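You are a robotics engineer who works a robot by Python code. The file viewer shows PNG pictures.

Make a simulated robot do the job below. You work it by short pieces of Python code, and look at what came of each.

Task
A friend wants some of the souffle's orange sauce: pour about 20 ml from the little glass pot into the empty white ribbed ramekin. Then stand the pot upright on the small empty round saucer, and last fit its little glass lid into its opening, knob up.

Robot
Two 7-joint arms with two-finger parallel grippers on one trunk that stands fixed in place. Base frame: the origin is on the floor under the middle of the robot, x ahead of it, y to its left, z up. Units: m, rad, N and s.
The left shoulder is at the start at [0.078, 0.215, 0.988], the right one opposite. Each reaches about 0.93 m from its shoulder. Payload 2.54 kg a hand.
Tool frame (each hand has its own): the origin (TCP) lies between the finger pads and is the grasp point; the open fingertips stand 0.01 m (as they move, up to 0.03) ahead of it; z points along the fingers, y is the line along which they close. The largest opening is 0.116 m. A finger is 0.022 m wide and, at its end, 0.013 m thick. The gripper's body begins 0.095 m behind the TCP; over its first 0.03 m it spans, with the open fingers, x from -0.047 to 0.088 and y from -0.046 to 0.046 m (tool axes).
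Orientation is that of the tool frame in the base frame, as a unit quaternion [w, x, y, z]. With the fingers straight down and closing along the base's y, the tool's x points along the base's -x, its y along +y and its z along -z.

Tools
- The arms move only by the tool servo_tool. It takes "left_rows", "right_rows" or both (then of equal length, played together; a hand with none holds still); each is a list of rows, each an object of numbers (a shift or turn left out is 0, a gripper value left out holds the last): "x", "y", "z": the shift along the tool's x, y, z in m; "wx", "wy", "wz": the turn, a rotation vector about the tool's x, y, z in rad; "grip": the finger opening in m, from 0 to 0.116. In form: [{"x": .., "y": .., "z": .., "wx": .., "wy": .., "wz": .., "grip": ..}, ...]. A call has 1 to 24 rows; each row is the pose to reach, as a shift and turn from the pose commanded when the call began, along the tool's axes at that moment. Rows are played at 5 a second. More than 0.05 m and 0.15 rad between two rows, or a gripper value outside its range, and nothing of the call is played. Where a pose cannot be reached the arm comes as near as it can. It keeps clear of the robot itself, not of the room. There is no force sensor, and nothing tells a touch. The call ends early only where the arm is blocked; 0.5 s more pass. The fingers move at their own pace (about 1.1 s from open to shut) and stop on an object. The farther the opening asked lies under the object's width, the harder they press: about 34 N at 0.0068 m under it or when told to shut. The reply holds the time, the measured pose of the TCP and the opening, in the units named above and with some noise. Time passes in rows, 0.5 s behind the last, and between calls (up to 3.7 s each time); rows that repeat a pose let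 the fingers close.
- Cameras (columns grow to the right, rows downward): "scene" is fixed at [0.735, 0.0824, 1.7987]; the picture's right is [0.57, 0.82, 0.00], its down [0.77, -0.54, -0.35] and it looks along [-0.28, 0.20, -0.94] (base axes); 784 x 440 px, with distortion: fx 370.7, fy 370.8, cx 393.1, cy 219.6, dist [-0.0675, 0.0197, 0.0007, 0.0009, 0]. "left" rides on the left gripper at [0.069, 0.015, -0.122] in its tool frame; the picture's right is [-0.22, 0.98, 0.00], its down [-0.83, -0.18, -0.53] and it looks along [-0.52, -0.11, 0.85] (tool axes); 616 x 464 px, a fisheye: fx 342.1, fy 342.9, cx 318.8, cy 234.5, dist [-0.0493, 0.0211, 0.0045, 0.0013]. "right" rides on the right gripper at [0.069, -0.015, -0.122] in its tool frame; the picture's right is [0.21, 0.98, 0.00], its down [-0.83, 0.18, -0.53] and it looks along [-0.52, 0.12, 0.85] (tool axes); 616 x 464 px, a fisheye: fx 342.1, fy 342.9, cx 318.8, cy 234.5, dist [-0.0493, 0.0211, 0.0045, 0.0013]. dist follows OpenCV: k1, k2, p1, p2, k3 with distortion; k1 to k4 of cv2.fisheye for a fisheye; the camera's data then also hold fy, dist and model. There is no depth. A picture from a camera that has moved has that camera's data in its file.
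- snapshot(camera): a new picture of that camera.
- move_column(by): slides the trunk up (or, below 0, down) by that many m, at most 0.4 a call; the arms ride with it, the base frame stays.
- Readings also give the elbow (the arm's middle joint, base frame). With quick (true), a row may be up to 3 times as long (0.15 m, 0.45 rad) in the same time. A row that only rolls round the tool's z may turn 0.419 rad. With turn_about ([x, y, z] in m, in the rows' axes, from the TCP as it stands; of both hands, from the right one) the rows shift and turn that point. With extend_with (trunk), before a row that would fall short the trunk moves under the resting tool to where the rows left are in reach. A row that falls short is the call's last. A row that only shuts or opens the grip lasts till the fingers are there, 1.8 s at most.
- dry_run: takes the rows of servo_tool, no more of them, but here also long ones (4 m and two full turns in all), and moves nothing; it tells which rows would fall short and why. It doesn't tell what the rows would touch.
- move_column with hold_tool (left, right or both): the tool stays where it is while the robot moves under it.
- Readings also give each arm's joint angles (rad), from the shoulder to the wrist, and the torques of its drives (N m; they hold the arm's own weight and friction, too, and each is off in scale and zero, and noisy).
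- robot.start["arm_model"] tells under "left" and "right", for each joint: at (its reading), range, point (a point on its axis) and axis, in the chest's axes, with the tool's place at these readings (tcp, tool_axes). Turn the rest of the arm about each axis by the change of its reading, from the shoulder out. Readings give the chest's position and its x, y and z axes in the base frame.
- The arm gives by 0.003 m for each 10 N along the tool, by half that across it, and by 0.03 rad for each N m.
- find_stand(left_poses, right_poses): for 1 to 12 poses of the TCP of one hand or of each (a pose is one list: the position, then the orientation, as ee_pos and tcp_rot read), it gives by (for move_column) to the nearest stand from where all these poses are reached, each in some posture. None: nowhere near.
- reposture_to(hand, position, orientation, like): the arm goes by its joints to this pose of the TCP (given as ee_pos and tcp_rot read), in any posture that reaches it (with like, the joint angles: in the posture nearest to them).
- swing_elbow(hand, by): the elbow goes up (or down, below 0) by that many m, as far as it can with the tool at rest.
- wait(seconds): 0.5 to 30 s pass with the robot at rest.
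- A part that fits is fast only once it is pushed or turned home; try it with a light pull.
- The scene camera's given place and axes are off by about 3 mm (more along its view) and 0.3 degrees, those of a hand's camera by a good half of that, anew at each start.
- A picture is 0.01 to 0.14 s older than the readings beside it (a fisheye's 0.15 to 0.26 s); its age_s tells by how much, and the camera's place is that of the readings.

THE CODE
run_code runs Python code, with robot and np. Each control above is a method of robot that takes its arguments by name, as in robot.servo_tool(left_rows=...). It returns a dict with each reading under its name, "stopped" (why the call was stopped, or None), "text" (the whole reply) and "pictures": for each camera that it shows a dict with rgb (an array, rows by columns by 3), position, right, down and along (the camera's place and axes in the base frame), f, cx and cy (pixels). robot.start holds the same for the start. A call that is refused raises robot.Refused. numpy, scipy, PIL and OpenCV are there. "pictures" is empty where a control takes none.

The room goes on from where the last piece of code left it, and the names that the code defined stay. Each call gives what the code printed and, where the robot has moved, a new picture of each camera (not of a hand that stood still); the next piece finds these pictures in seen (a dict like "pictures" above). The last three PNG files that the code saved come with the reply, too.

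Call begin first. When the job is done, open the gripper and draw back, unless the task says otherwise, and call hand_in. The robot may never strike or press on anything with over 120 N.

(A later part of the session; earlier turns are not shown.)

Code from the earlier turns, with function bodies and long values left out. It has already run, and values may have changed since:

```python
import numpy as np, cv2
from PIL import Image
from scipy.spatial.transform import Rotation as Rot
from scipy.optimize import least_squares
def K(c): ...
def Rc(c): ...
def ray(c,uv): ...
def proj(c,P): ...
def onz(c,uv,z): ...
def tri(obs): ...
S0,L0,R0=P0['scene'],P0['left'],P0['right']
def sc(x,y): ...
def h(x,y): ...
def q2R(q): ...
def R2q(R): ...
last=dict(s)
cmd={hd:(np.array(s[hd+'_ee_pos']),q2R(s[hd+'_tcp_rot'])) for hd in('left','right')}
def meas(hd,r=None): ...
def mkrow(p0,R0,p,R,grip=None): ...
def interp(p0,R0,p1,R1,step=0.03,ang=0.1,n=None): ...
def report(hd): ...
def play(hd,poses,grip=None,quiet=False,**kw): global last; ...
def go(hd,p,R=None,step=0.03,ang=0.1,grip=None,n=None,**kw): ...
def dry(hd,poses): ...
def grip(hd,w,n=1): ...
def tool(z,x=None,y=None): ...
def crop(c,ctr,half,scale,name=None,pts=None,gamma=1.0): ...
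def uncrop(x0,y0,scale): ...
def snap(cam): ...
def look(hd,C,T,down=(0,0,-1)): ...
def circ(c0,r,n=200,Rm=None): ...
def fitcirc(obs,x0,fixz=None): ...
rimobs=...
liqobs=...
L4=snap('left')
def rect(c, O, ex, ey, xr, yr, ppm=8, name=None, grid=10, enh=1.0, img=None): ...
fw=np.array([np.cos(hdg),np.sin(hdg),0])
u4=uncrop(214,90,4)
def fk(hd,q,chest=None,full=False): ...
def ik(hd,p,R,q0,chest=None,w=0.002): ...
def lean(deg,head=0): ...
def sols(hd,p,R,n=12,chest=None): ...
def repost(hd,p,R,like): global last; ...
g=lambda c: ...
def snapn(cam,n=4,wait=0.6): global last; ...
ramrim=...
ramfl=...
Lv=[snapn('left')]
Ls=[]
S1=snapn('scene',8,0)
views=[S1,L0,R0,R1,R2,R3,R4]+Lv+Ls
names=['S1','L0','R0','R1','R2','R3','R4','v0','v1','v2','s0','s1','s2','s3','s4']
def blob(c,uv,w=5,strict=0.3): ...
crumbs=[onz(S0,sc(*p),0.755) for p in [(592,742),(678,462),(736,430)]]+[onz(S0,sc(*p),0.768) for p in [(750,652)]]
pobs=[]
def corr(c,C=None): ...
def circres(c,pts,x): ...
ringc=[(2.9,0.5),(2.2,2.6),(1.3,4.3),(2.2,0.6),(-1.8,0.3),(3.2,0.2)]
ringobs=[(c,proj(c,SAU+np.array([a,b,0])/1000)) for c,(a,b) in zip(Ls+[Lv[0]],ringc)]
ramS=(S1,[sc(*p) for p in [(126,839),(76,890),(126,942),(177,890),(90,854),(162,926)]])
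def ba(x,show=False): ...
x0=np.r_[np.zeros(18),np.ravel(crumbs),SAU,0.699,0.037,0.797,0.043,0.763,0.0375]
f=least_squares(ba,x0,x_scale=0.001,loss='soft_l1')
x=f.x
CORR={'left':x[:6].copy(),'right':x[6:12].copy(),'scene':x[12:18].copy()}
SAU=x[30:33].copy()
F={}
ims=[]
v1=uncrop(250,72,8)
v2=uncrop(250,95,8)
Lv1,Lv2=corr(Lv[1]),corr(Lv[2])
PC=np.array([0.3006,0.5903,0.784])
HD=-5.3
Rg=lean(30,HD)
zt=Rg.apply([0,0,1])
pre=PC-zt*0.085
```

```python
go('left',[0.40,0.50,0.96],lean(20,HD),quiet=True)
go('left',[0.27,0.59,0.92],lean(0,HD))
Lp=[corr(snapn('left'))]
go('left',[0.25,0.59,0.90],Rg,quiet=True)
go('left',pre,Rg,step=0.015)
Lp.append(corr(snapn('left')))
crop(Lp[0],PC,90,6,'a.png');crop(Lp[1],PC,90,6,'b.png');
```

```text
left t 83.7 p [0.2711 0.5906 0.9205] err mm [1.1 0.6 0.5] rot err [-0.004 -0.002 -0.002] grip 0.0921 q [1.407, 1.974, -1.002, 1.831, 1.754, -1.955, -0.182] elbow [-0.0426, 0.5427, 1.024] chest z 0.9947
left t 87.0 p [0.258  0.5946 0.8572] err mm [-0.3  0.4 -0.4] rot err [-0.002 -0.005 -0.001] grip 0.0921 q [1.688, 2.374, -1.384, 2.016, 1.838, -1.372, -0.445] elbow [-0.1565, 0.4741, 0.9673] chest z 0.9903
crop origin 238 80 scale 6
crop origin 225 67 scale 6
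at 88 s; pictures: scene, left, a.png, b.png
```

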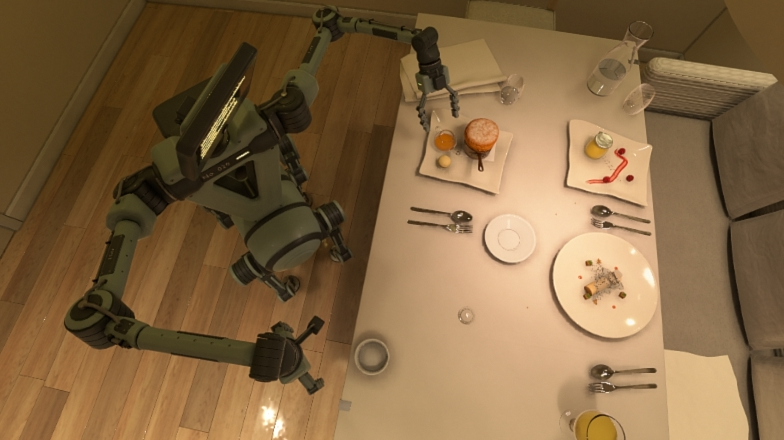

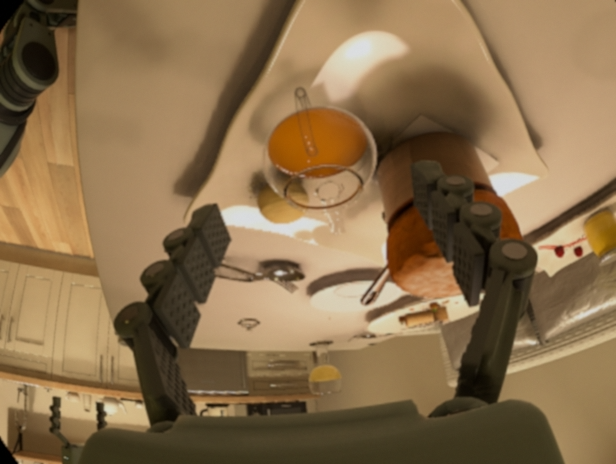

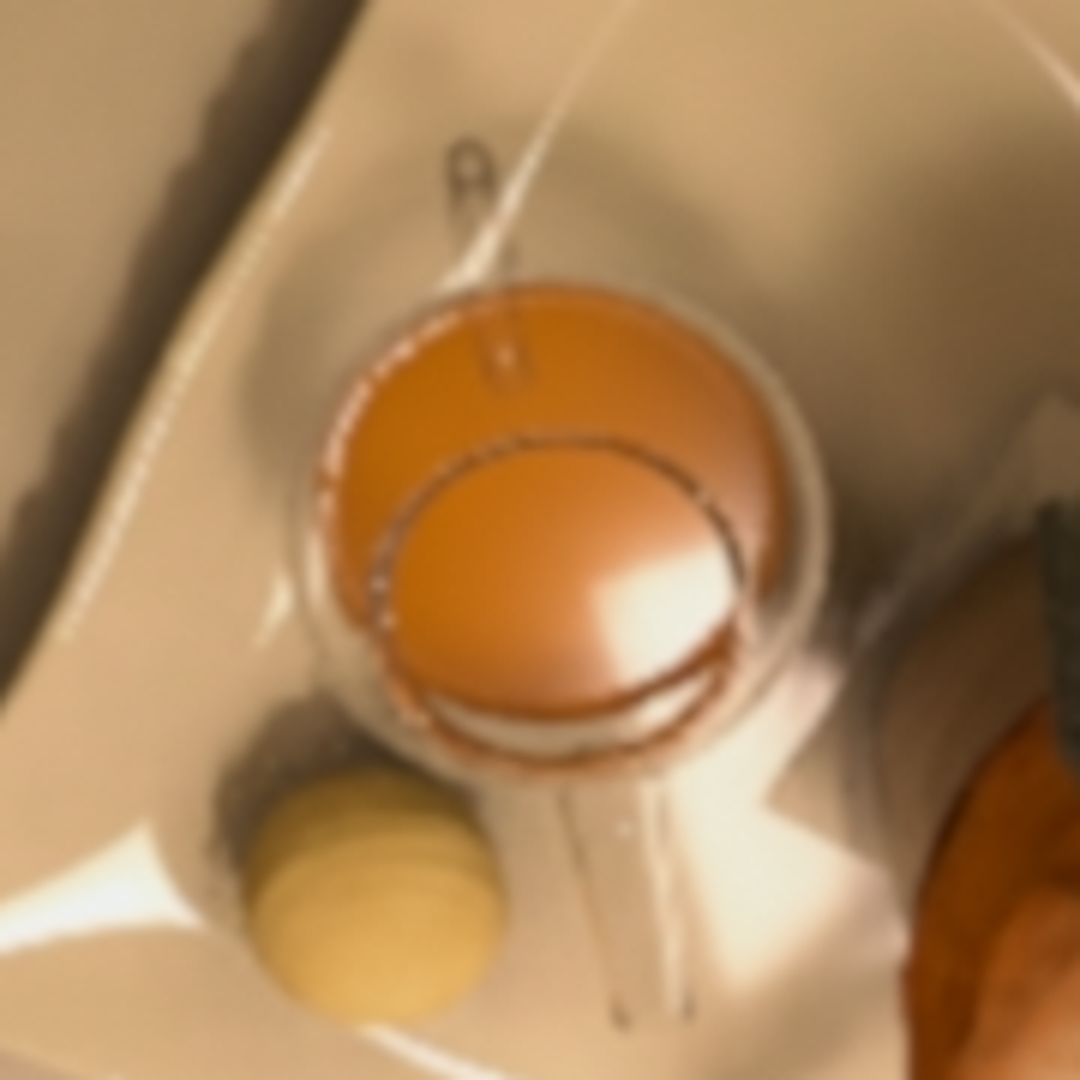

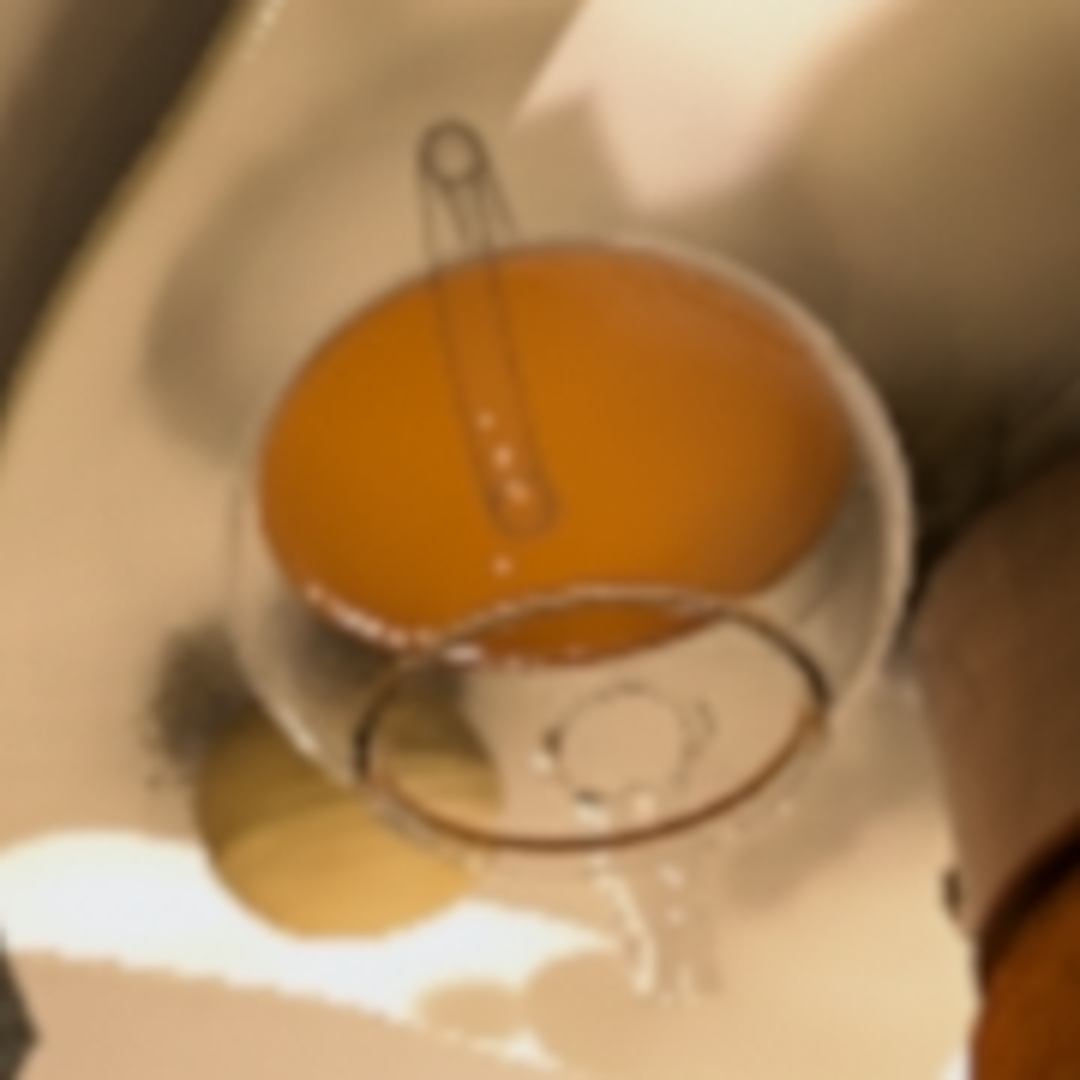

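```python
a0=uncrop(238,80,6);a1=uncrop(225,67,6);L4c=corr(L4)
rimobs=[(Lp[0],[a0(*p) for p in [(560,439),(440,478),(378,590),(430,725),(550,766),(680,728),(743,600),(700,495)]]),
(Lp[1],[a1(*p) for p in [(620,593),(480,625),(362,745),(430,825),(560,846),(720,808),(823,700),(740,610)]]),(L4c,rimobs[3][1])]
liqobs=[(Lp[0],[a0(*p) for p in [(550,284),(400,345),(321,500),(430,695),(560,724),(690,680),(787,510),(720,358)]]),
(Lp[1],[a1(*p) for p in [(530,667),(380,638),(290,570),(260,480),(700,630),(800,555),(853,450)]]),(L4c,liqobs[3][1])]
rimfit=fitcirc(rimobs,[0.3,0.588,0.8,0.02]);liqfit=fitcirc(liqobs,[0.3,0.588,0.77,0.03]);print(rimfit,liqfit)
tip=tri([(Lp[0],a0(654,1015)),(Lp[1],a1(680,975)),(L4c,u4(145,700))]);print(tip)
hn=tri([(Lp[0],a0(471,168)),(Lp[1],a1(452,157))]);print(hn)
print(np.degrees(np.arctan2(*(tip[0]-hn[0])[[1,0]])))
rect(L4c,np.r_[rimfit[0][:2],0.750],fw,[0,0,1],(-65,85),(-10,80),8,'a.png',enh=2);
```

```text
(array([0.3009, 0.5922, 0.8085, 0.0224]), np.float64(1.0159967560438188)) (array([0.3011, 0.5924, 0.7743, 0.0329]), np.float64(0.8218224894394496))
(array([0.368 , 0.5868, 0.8026]), [array([0.6, 1.8]), array([-0.1,  0.9]), array([ 2.1, -2.5])])
(array([0.2497, 0.5967, 0.7798]), [array([ 0.4, -0. ]), array([-0.6,  0.1])])
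-4.812554178554626
at 88 s; pictures: a.png
```

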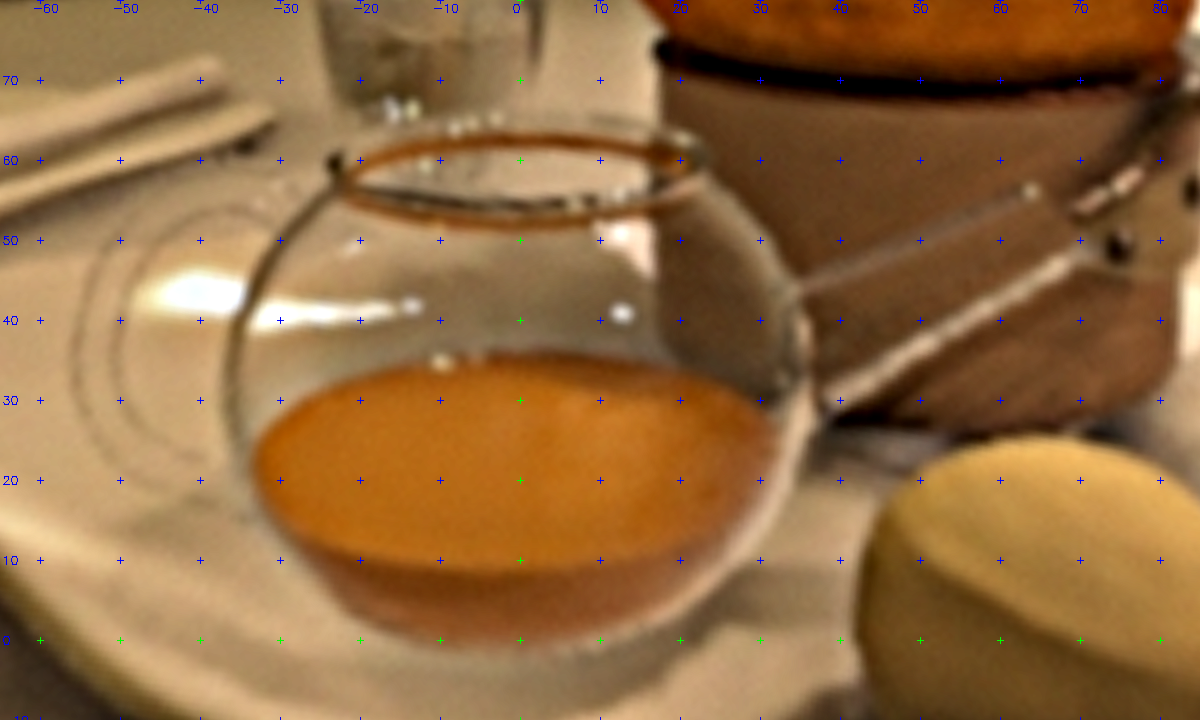

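```python
PC=np.array([0.301,0.5928,0.7832]);HD=-5.0;Rg=lean(30,HD);zt=Rg.apply([0,0,1])
go('left',PC-zt*0.075,Rg,step=0.01,quiet=True)
go('left',PC-zt*0.045,Rg,step=0.01)
c=corr(snapn('left'));Image.fromarray(c['rgb']).resize((1232,928),Image.BICUBIC).save('a.png')
```

```text
left t 89.5 p [0.2796 0.5955 0.8229] err mm [1.  0.7 0.7] rot err [-0.002 -0.003 -0.   ] grip 0.0921 q [1.679, 2.339, -1.477, 2.021, 1.787, -1.276, -0.419] elbow [-0.1497, 0.4792, 0.9631] chest z 0.9855
at 90 s; pictures: scene, left, a.png
```

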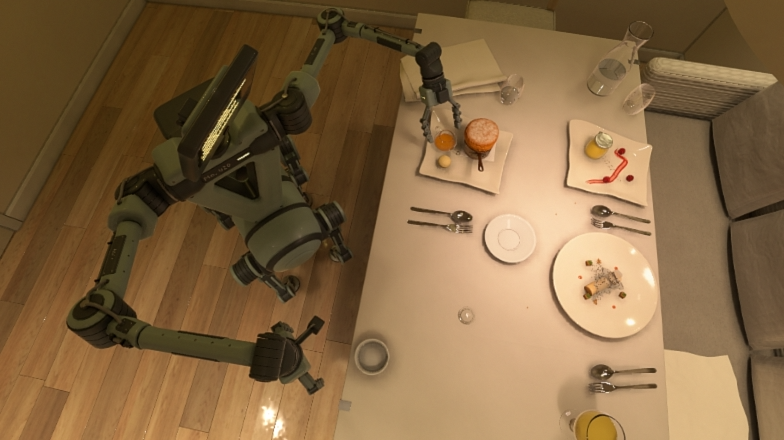

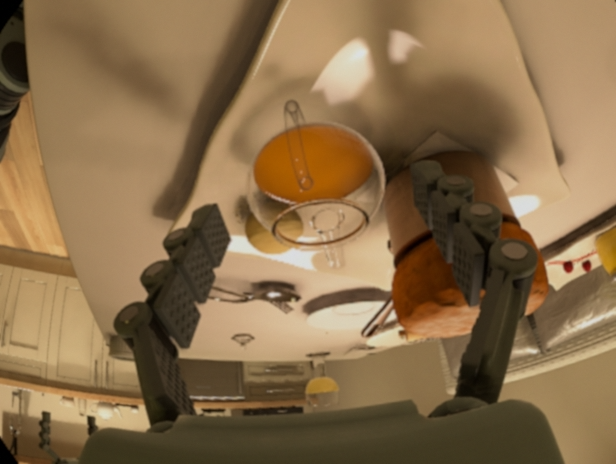

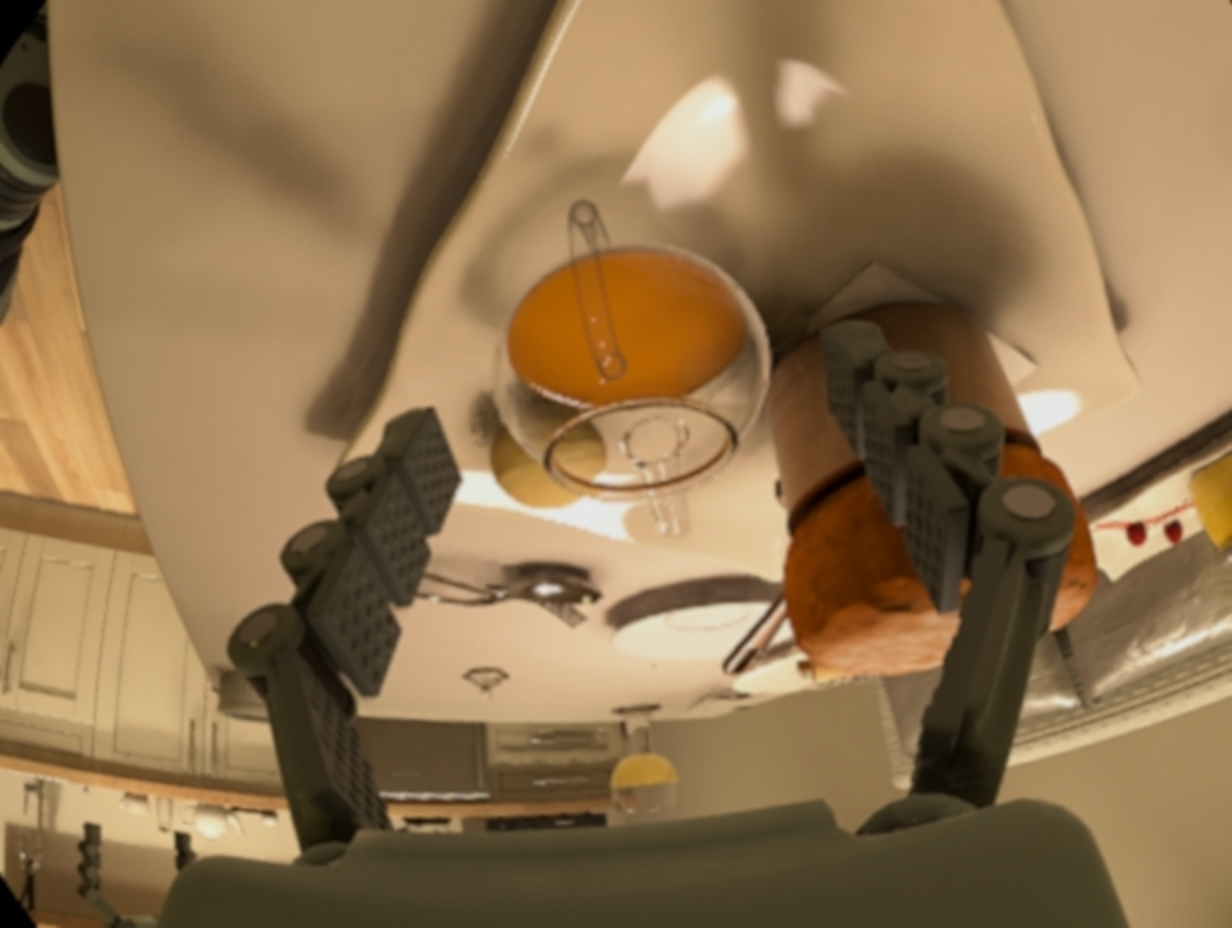

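```python
go('left',PC-zt*0.017,Rg,step=0.006)
cG0=corr(snapn('left'));p,R=meas('left')
im=rect(cG0,p,R.apply([0,1,0]),R.apply([0,0,1]),(-75,75),(-55,70),7,'a.png')
```

```text
left t 91.5 p [0.2928 0.594  0.7979] err mm [ 0.3  0.5 -0. ] rot err [-0.001 -0.001 -0.   ] grip 0.0921 q [1.677, 2.311, -1.555, 2.018, 1.751, -1.201, -0.408] elbow [-0.1427, 0.4874, 0.9628] chest z 0.9856
at 92 s; pictures: scene, left, a.png
```

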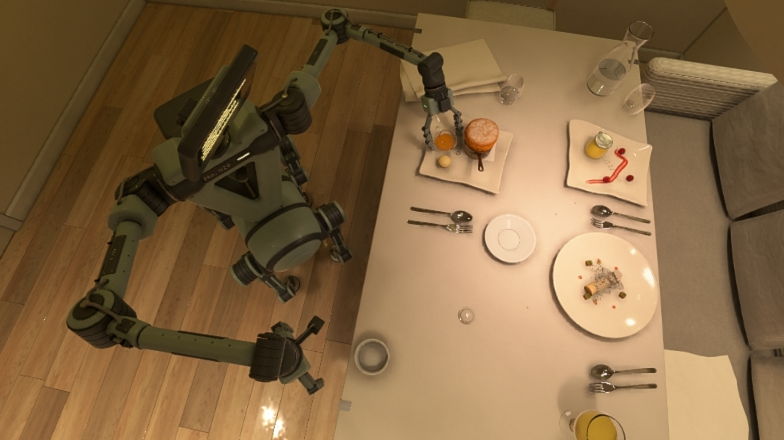

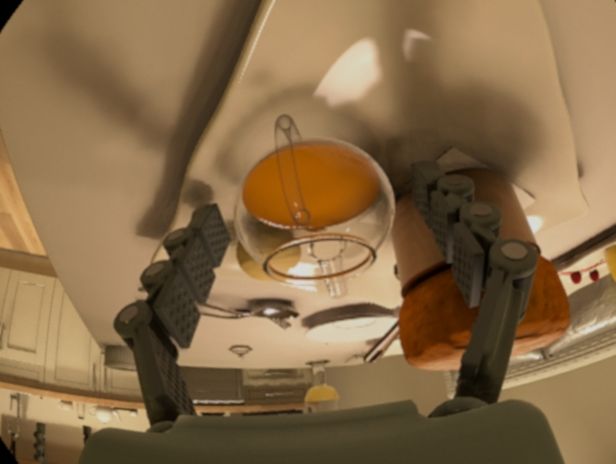

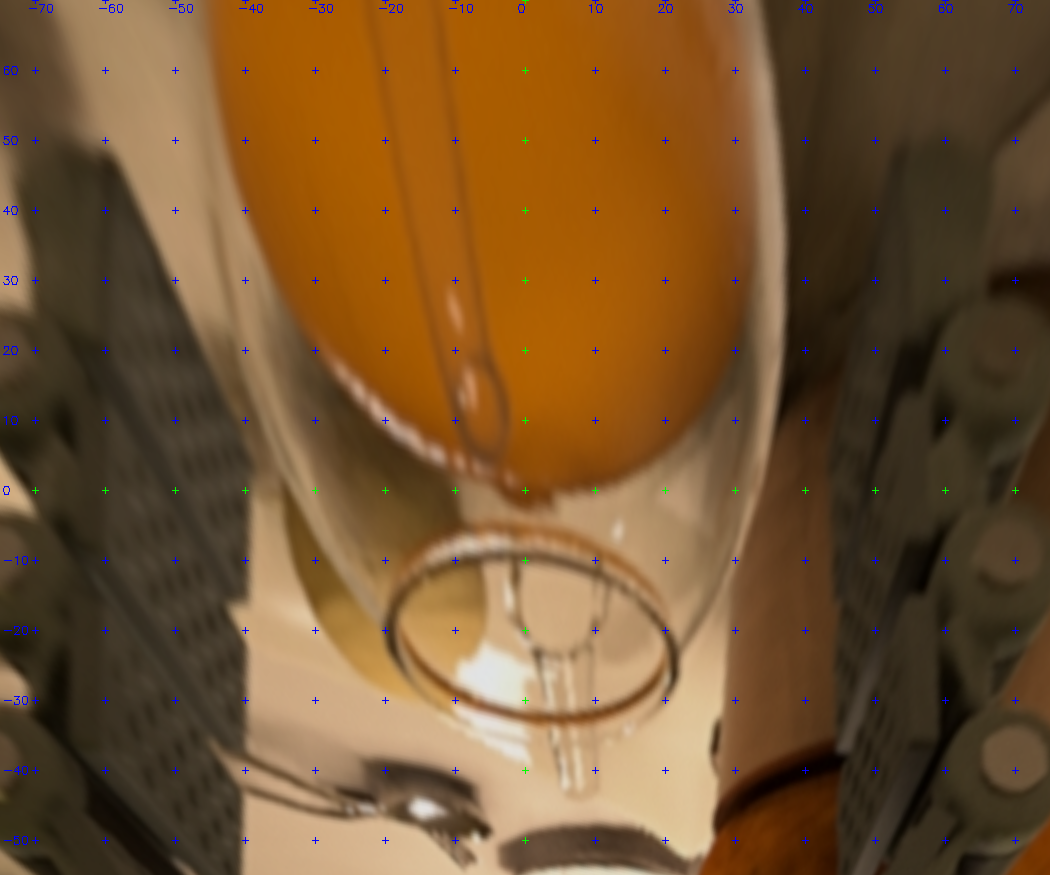

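```python
grip('left',0.078);grip('left',0.067,3)
cG1=corr(snapn('left'));report('left');pG,RG=meas('left')
crop(cG1,(315,205),130,4,'a.png');
```

```text
left t 92.8 p [0.2928 0.5939 0.7975] err mm [ 0.3  0.4 -0.4] rot err [-0.001 -0.001 -0.   ] grip 0.0781 q [1.677, 2.311, -1.555, 2.018, 1.751, -1.199, -0.408] elbow [-0.1427, 0.4874, 0.9628] chest z 0.9856
left t 94.2 p [0.2928 0.5938 0.7977] err mm [ 0.3  0.3 -0.2] rot err [-0.001 -0.001 -0.   ] grip 0.0723 q [1.677, 2.311, -1.555, 2.019, 1.749, -1.199, -0.408] elbow [-0.1427, 0.4874, 0.9628] chest z 0.9856
left t 94.8 p [0.2928 0.5938 0.7977] err mm [ 0.3  0.3 -0.2] rot err [-0.001 -0.001 -0.   ] grip 0.0723 q [1.677, 2.313, -1.555, 2.019, 1.749, -1.199, -0.408] elbow [-0.1427, 0.4874, 0.9628] chest z 0.9856
crop origin 185 75 scale 4
at 95 s; pictures: scene, left, a.png
```

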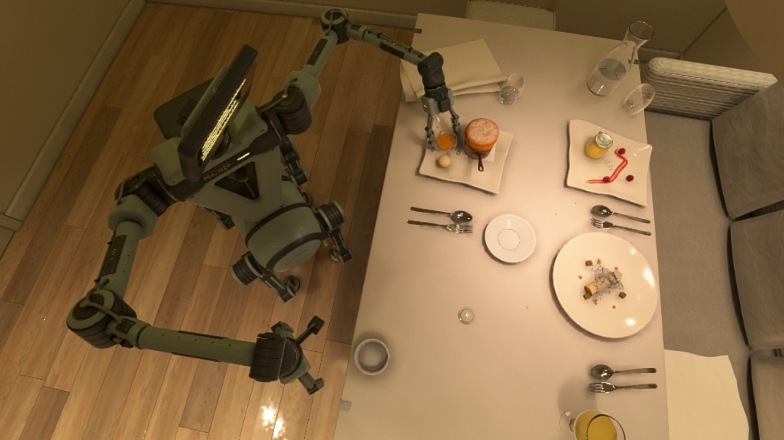

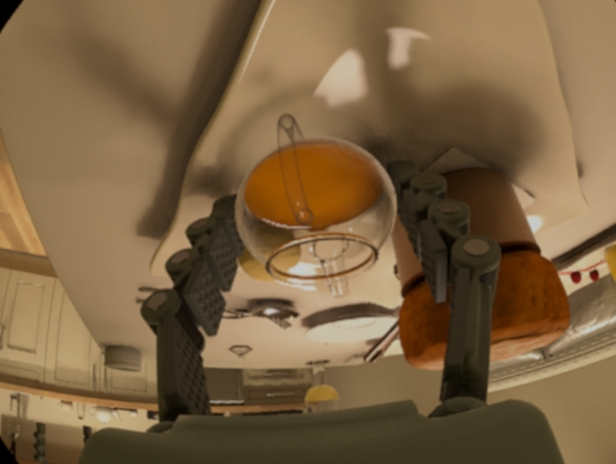

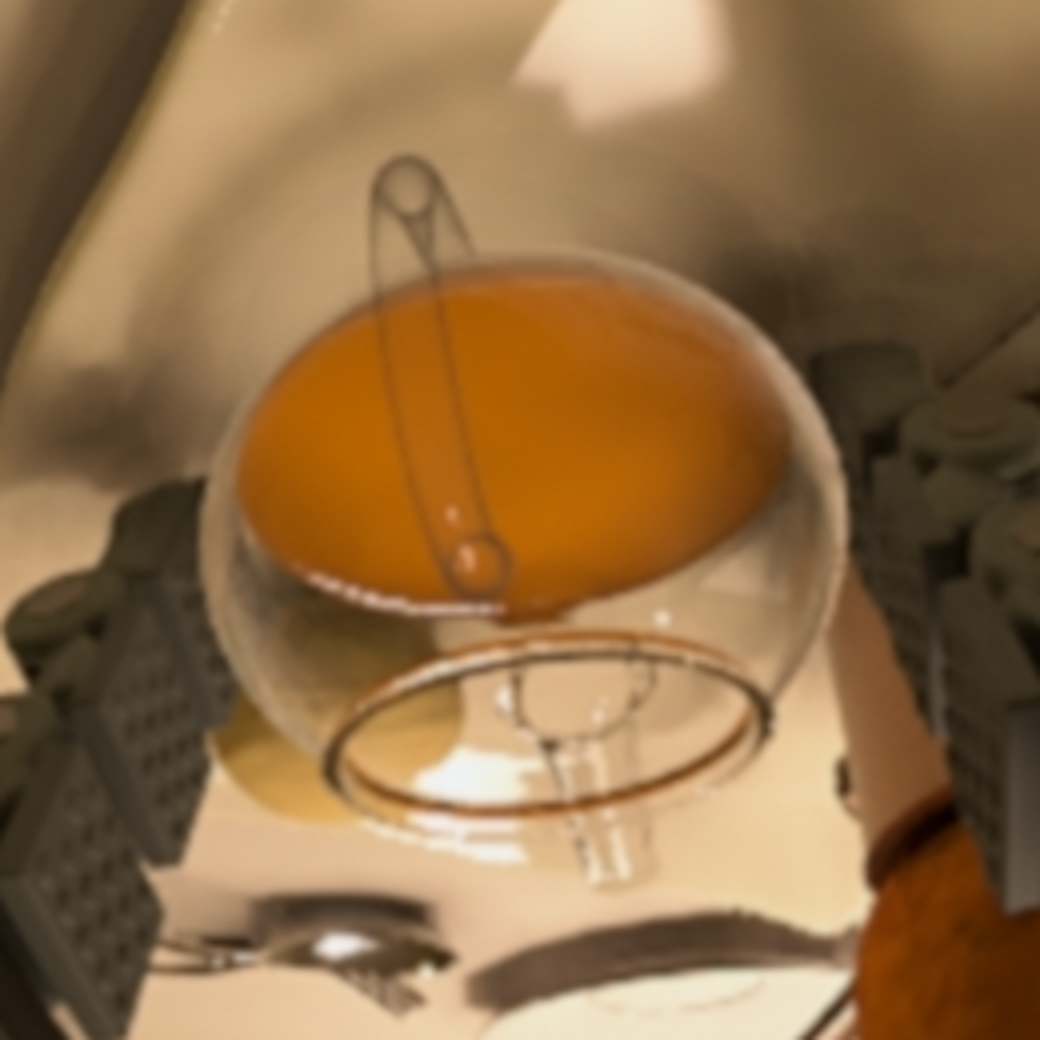

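```python
def smooth(hd,p,R=None,n=12,**kw):
    p0,R0_=cmd[hd];p=np.array(p,float);R=R if R is not None else R0_
    w=(R0_.inv()*R).as_rotvec();t=np.arange(1,n+1)/n;t=(1-np.cos(np.pi*t))/2
    return play(hd,[(p0+(p-p0)*a,R0_*Rot.from_rotvec(w*a)) for a in t],**kw)
smooth('left',cmd['left'][0]+[0,0,0.05],n=10)
cG2=corr(snapn('left'))
a=crop(cG1,(315,205),110,3);b=crop(cG2,(315,205),110,3);Image.fromarray(np.hstack([a,b])).save('a.png')
```

```text
left t 97.8 p [0.2923 0.5949 0.8481] err mm [-0.2  1.4  0.2] rot err [-0.001 -0.001 -0.   ] grip 0.0698 q [1.646, 2.285, -1.382, 1.998, 1.819, -1.323, -0.37] elbow [-0.1366, 0.4925, 0.9667] chest z 0.9798
crop origin 205 95 scale 3
crop origin 205 95 scale 3
at 98 s; pictures: scene, left, a.png
```

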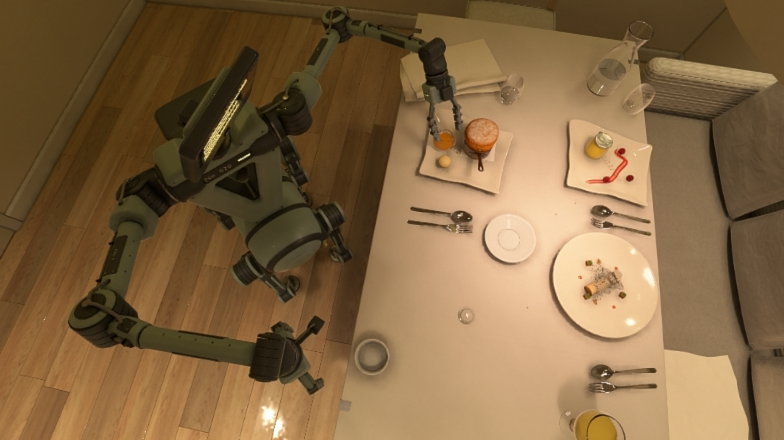

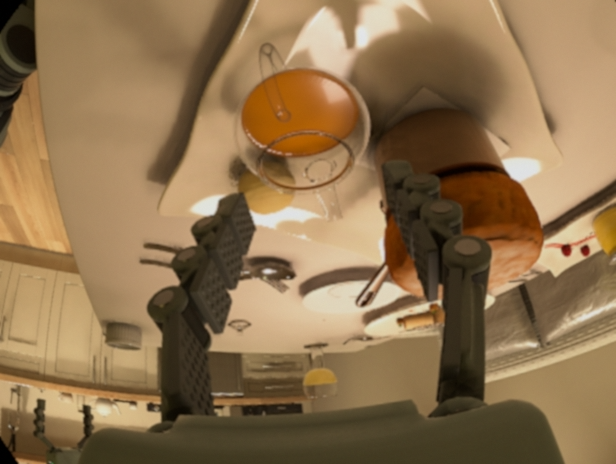

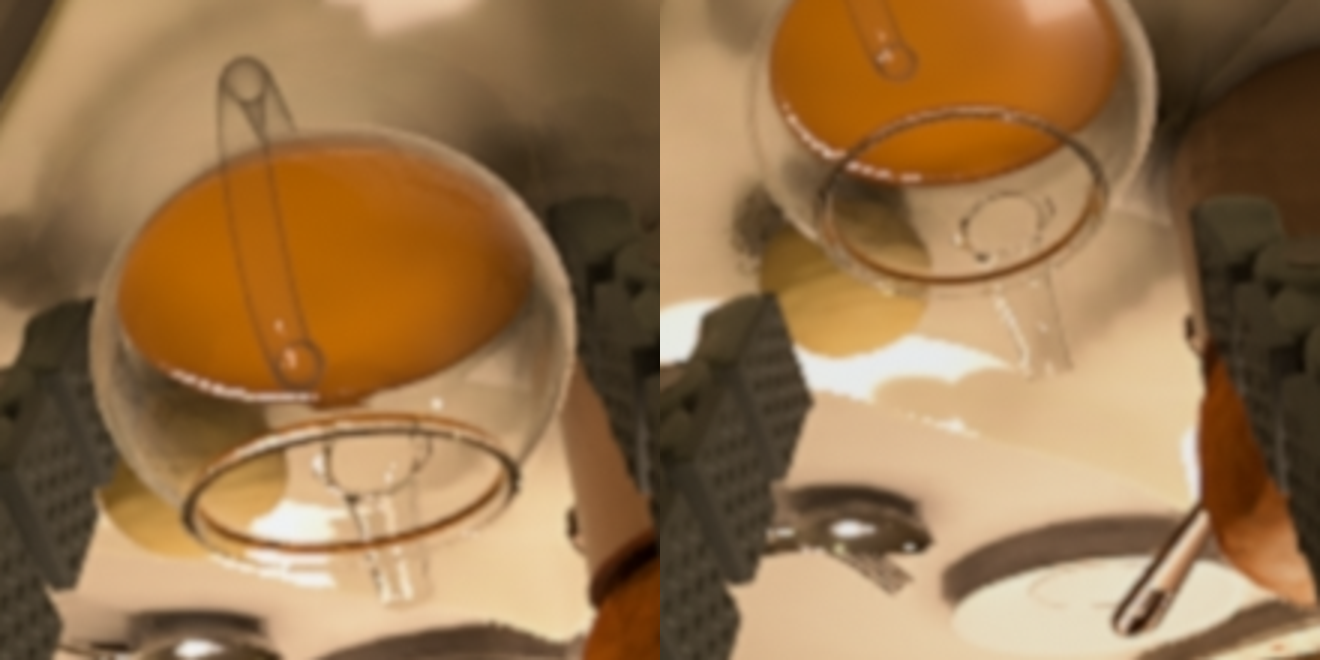

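```python
r=robot.wait(seconds=1.0);print(r['text'])
grip('left',0.092)
c=corr(snapn('left'))
ctr=np.array([0.301,0.5924,0])
crop(c,PC,90,6,'a.png',pts=[(circ(ctr+[0,0,0.8085],0.0224,60),(0,0,255)),(circ(ctr+[0,0,0.7743],0.0329,60),(0,255,0))]);
crop(cG1,PC,100,5,'b.png',pts=[(circ(ctr+[0,0,0.8085],0.0224,60),(0,0,255)),(circ(ctr+[0,0,0.7743],0.0329,60),(0,255,0)),(circ(ctr+[0,0,0.783],0.0363,60),(255,0,255)),
 (np.array([pG+RG.apply([xx,sg*0.0362,zz]) for sg in(-1,1) for xx in np.linspace(-0.011,0.011,12) for zz in(0.003,0.027)]),(255,255,0))],gamma=0.6);
```

```text
time_s: 99.4
left_ee_pos: [0.2923, 0.5949, 0.8481]
left_tcp_rot: [0.259, 0.042, 0.965, -0.012]
left_gripper_width: 0.0669
left_joint angles: [1.646, 2.285, -1.382, 1.998, 1.819, -1.323, -0.37]
left_joint torques: [-1.73, -1.42, 8.11, -0.66, 0.23, 0.79, -0.01]
left_elbow: [-0.1366, 0.4925, 0.9667]
right_ee_pos: [0.6206, -0.0786, 0.949]
right_tcp_rot: [0.001, 0.706, 0.708, 0.0]
right_gripper_width: 0.1159
right_joint angles: [2.035, 0.346, -1.759, 1.187, -1.157, 1.712, -0.744]
right_joint torques: [20.65, 0.51, 7.03, -4.27, 0.04, -0.15, 0.1]
right_elbow: [0.3803, -0.3152, 1.1277]
trunk travel left (down, up): [-0.217, 0.072]
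chest position: [0.0469, -0.0, 0.9798]
chest axes: [[1.0, 0.0, 0.0], [0.0, 1.0, 0.0], [0.0, 0.0, 1.0]]
left t 100.2 p [0.2923 0.5949 0.8481] err mm [-0.2  1.4  0.2] rot err [-0.001 -0.001 -0.   ] grip 0.0917 q [1.646, 2.285, -1.382, 1.998, 1.819, -1.323, -0.37] elbow [-0.1366, 0.4925, 0.9667] chest z 0.9798
crop origin 216 41 scale 6
crop origin 215 109 scale 5
at 101 s; pictures: scene, left, a.png, b.png
```

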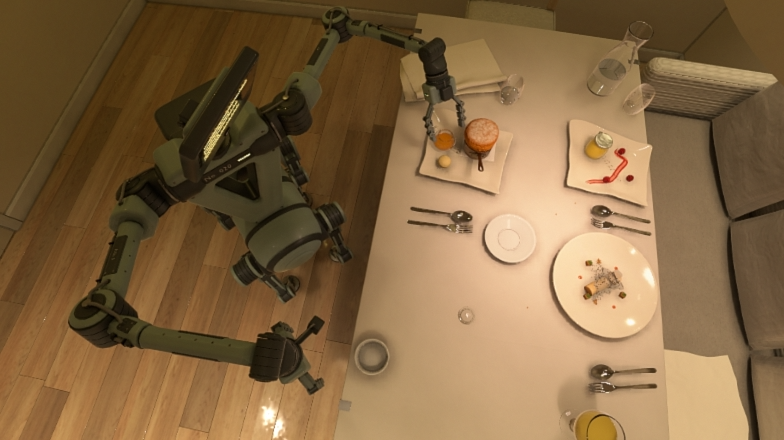

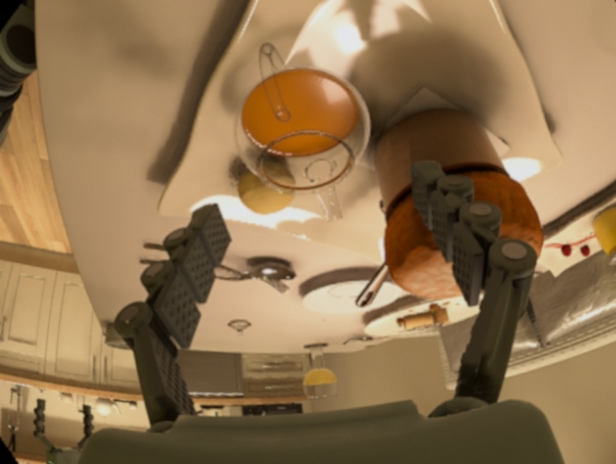

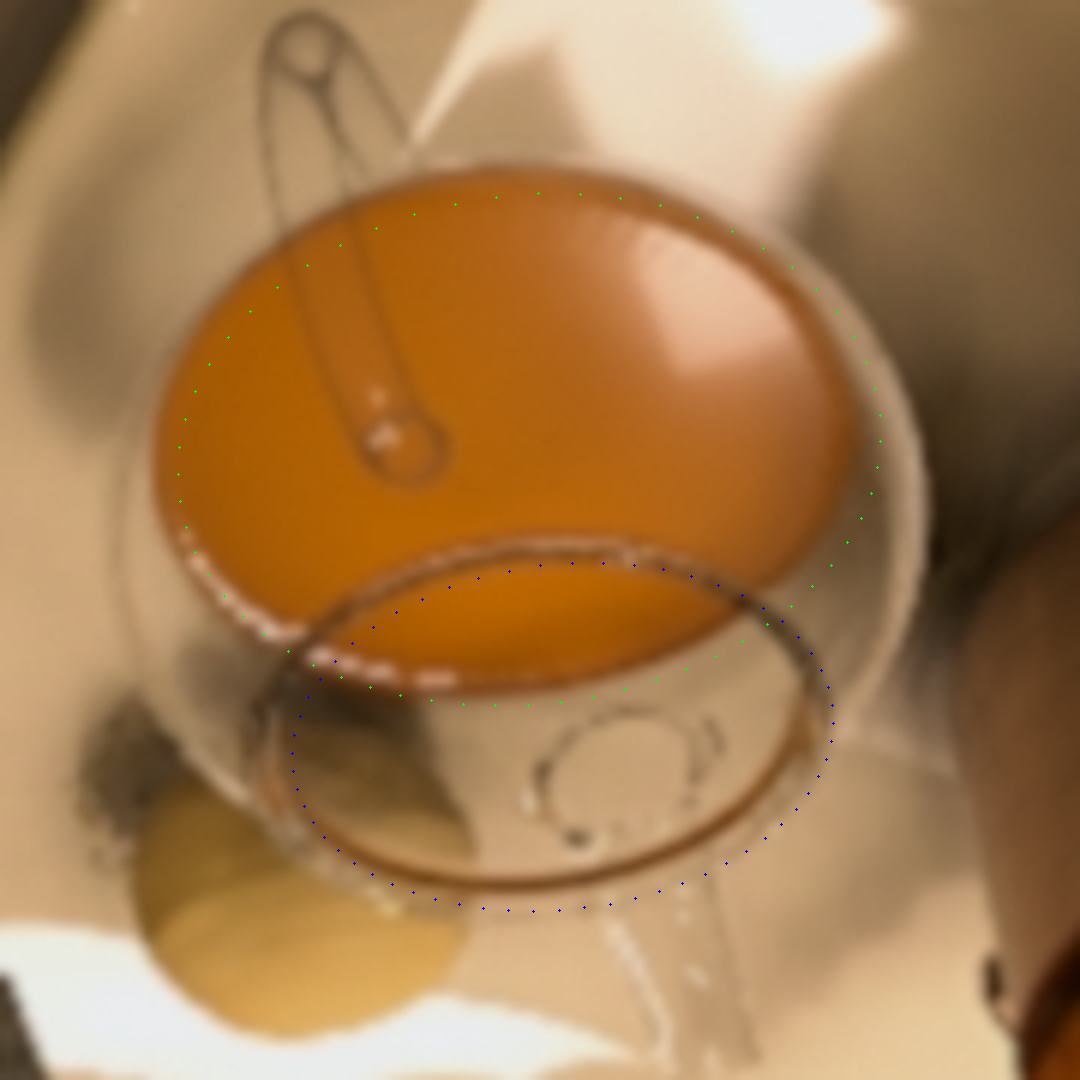

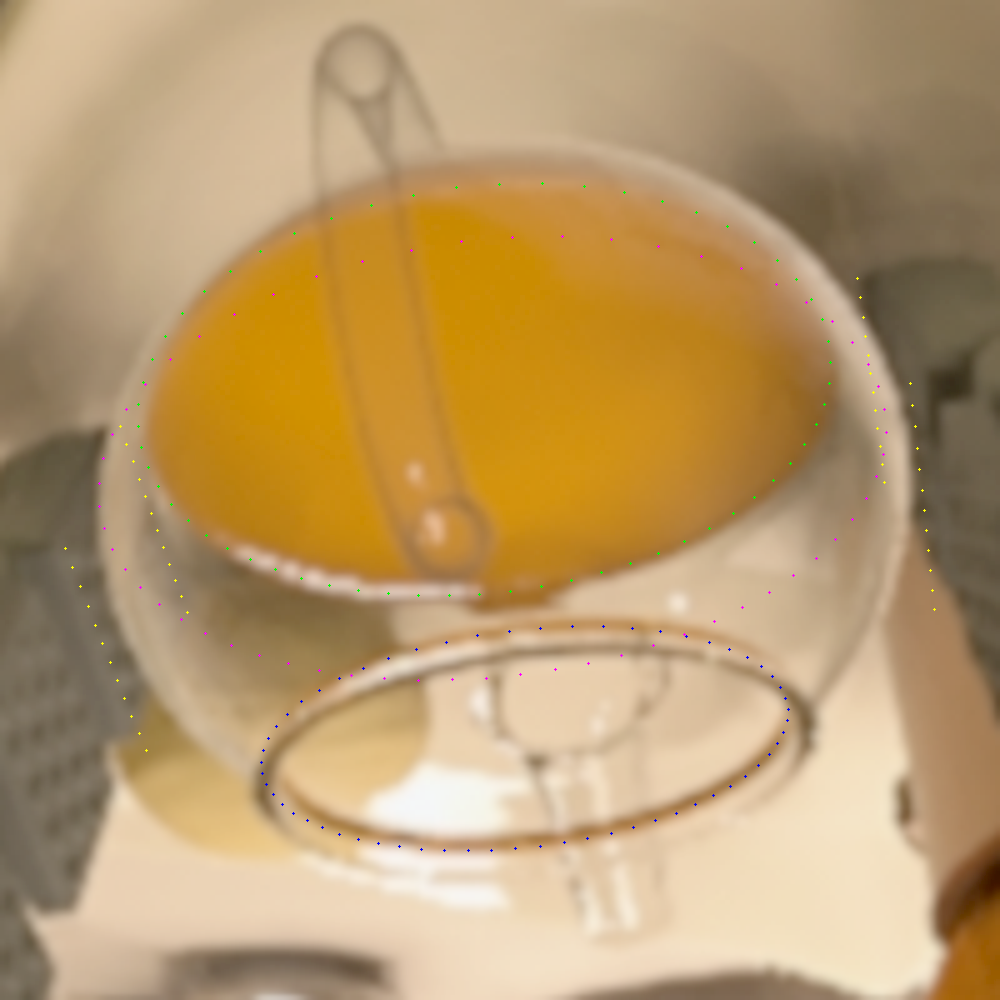

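```python
cA=c
go('left',[0.275,0.59,0.90],lean(0,HD),step=0.02)
cB=corr(snapn('left'))
crop(cA,PC,100,5,'a.png');crop(cB,PC,100,5,'b.png');
```

```text
left t 102.5 p [0.275  0.5893 0.8996] err mm [ 0.  -0.7 -0.4] rot err [0.002 0.004 0.003] grip 0.0917 q [1.26, 2.012, -0.956, 1.843, 1.792, -1.854, -0.18] elbow [-0.0488, 0.5385, 1.0391] chest z 0.9841
crop origin 206 31 scale 5
crop origin 231 73 scale 5
at 103 s; pictures: scene, left, a.png, b.png
```

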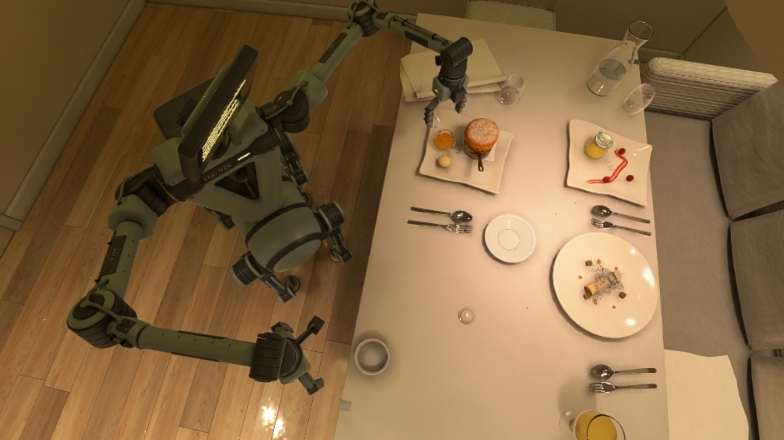

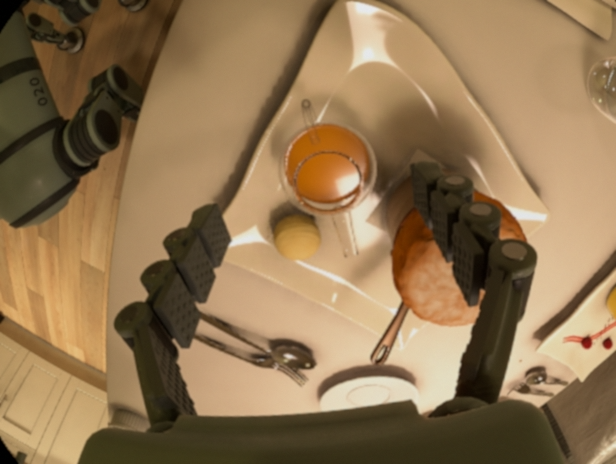

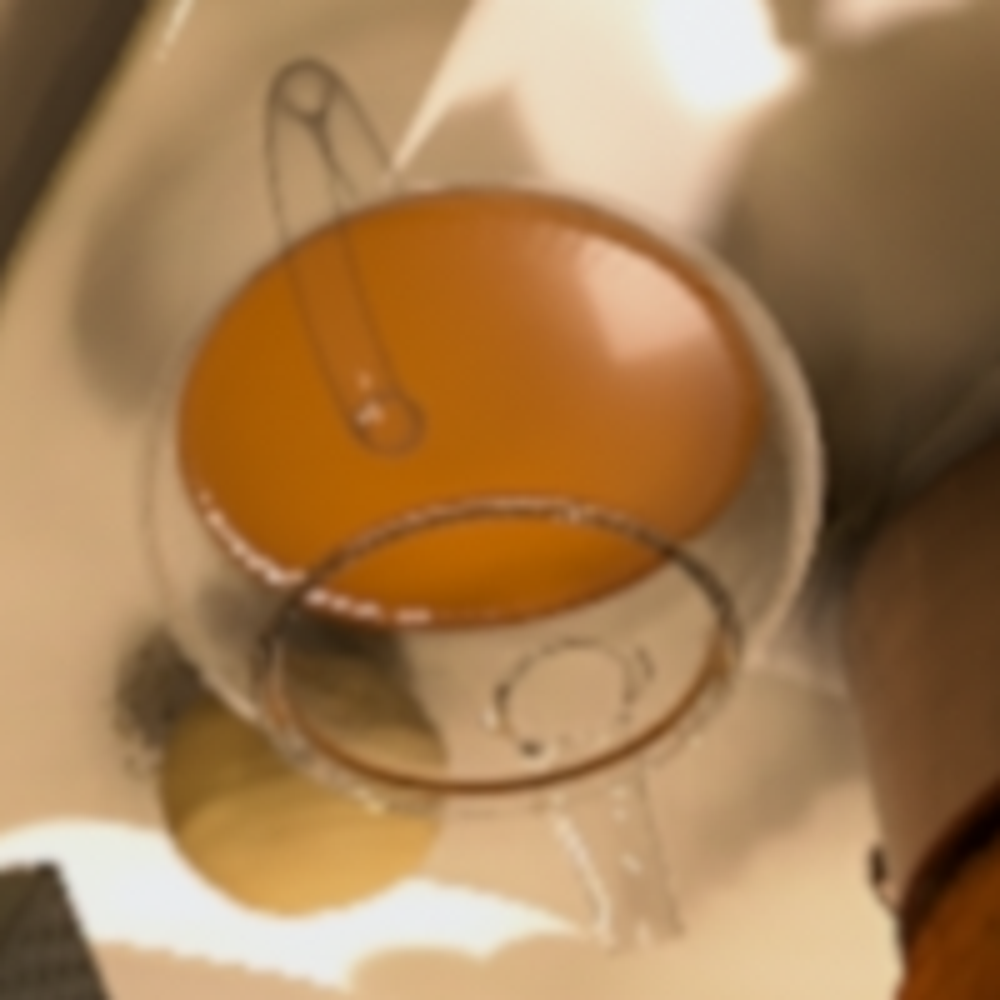

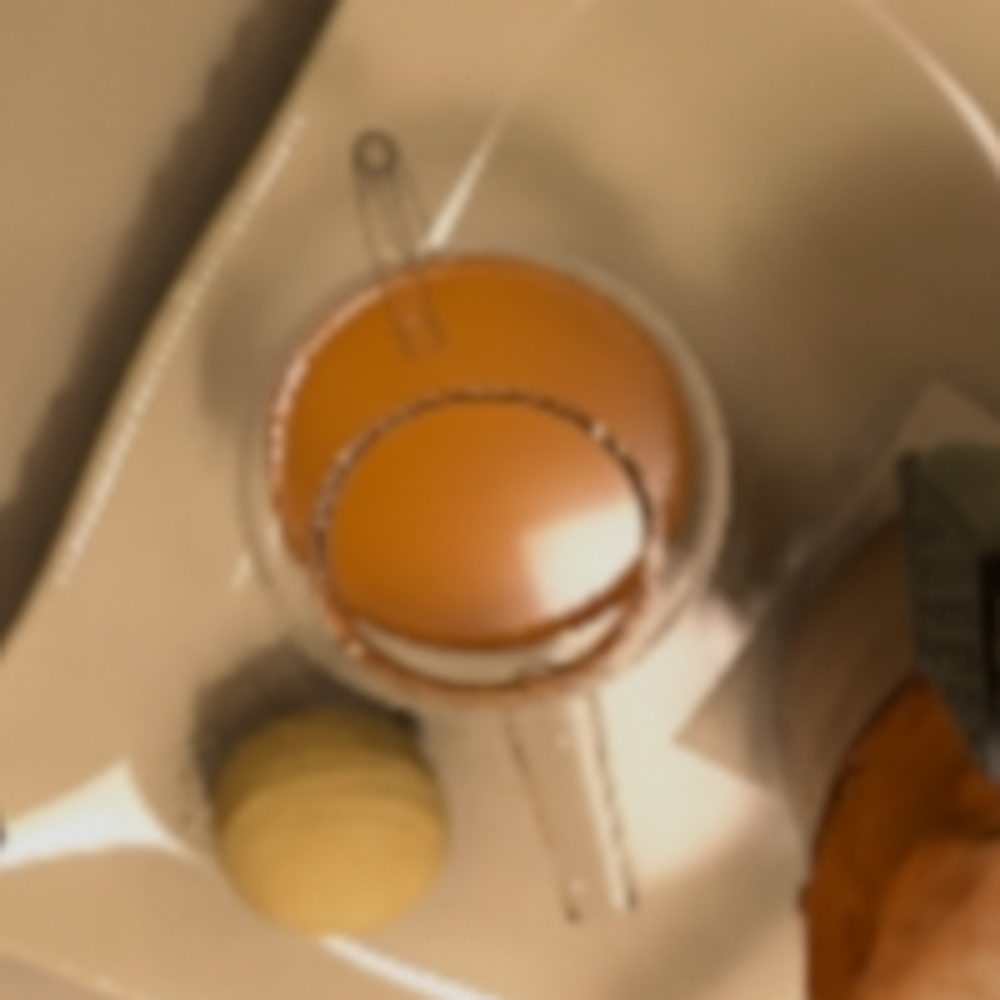

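```python
a0=uncrop(206,31,5);a1=uncrop(231,73,5)
ro=[(cA,[a0(*p) for p in [(520,507),(360,545),(262,670),(340,760),(480,789),(640,750),(736,640),(670,555)]]),(cB,[a1(*p) for p in [(490,396),(375,435),(320,535),(370,660),(480,692),(600,655),(652,540),(600,432)]])]
lo=[(cA,[a0(*p) for p in [(440,631),(280,588),(205,520),(180,430),(620,592),(720,525),(765,420)]]),(cB,[a1(*p) for p in [(480,254),(340,315),(269,450),(370,625),(480,651),(600,618),(693,470),(640,330)]])]
rf=fitcirc(ro,[0.3,0.588,0.8,0.02]);lf=fitcirc(lo,[0.3,0.588,0.77,0.03]);print(rf,lf)
tip=tri([(cA,a0(643,930)),(cB,a1(602,908))]);hn=tri([(cA,a0(308,92)),(cB,a1(376,155))]);print(tip,hn)
HD=np.degrees(np.arctan2(*(tip[0]-hn[0])[[1,0]]));print(HD)
PC=np.array([rf[0][0],rf[0][1]+0.0005,0.7822]);Rg=lean(33,HD);zt=Rg.apply([0,0,1])
go('left',PC-zt*0.09,Rg,step=0.02,quiet=True)
go('left',PC-zt*0.04,Rg,step=0.012,quiet=True)
go('left',PC-zt*0.0125,Rg,step=0.005)
cG0=corr(snapn('left'));report('left');print(last['left_joint torques'])
```

```text
(array([0.2971, 0.5911, 0.8093, 0.0222]), np.float64(1.1621641652638117)) (array([0.2968, 0.5914, 0.7764, 0.0324]), np.float64(0.45876907206443546))
(array([0.3641, 0.5908, 0.8023]), [array([-0.1,  0. ]), array([ 0.1, -0. ])]) (array([0.2453, 0.5915, 0.7818]), [array([-0.9,  0.1]), array([0.6, 0. ])])
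-0.32889724656740765
left t 107.7 p [0.2904 0.5915 0.7925] err mm [ 0.1 -0.2 -0.2] rot err [ 0.002  0.002 -0.   ] grip 0.0917 q [1.634, 2.361, -1.555, 2.07, 1.742, -1.098, -0.335] elbow [-0.158, 0.4731, 0.9659] chest z 0.9806
left t 108.3 p [0.2904 0.5915 0.7922] err mm [ 0.1 -0.2 -0.5] rot err [ 0.002  0.002 -0.   ] grip 0.0917 q [1.634, 2.363, -1.555, 2.07, 1.74, -1.096, -0.335] elbow [-0.158, 0.4731, 0.9659] chest z 0.9806
[-2.27, -0.72, 8.16, -0.16, 0.22, 0.87, -0.01]
at 108 s; pictures: scene, left
```

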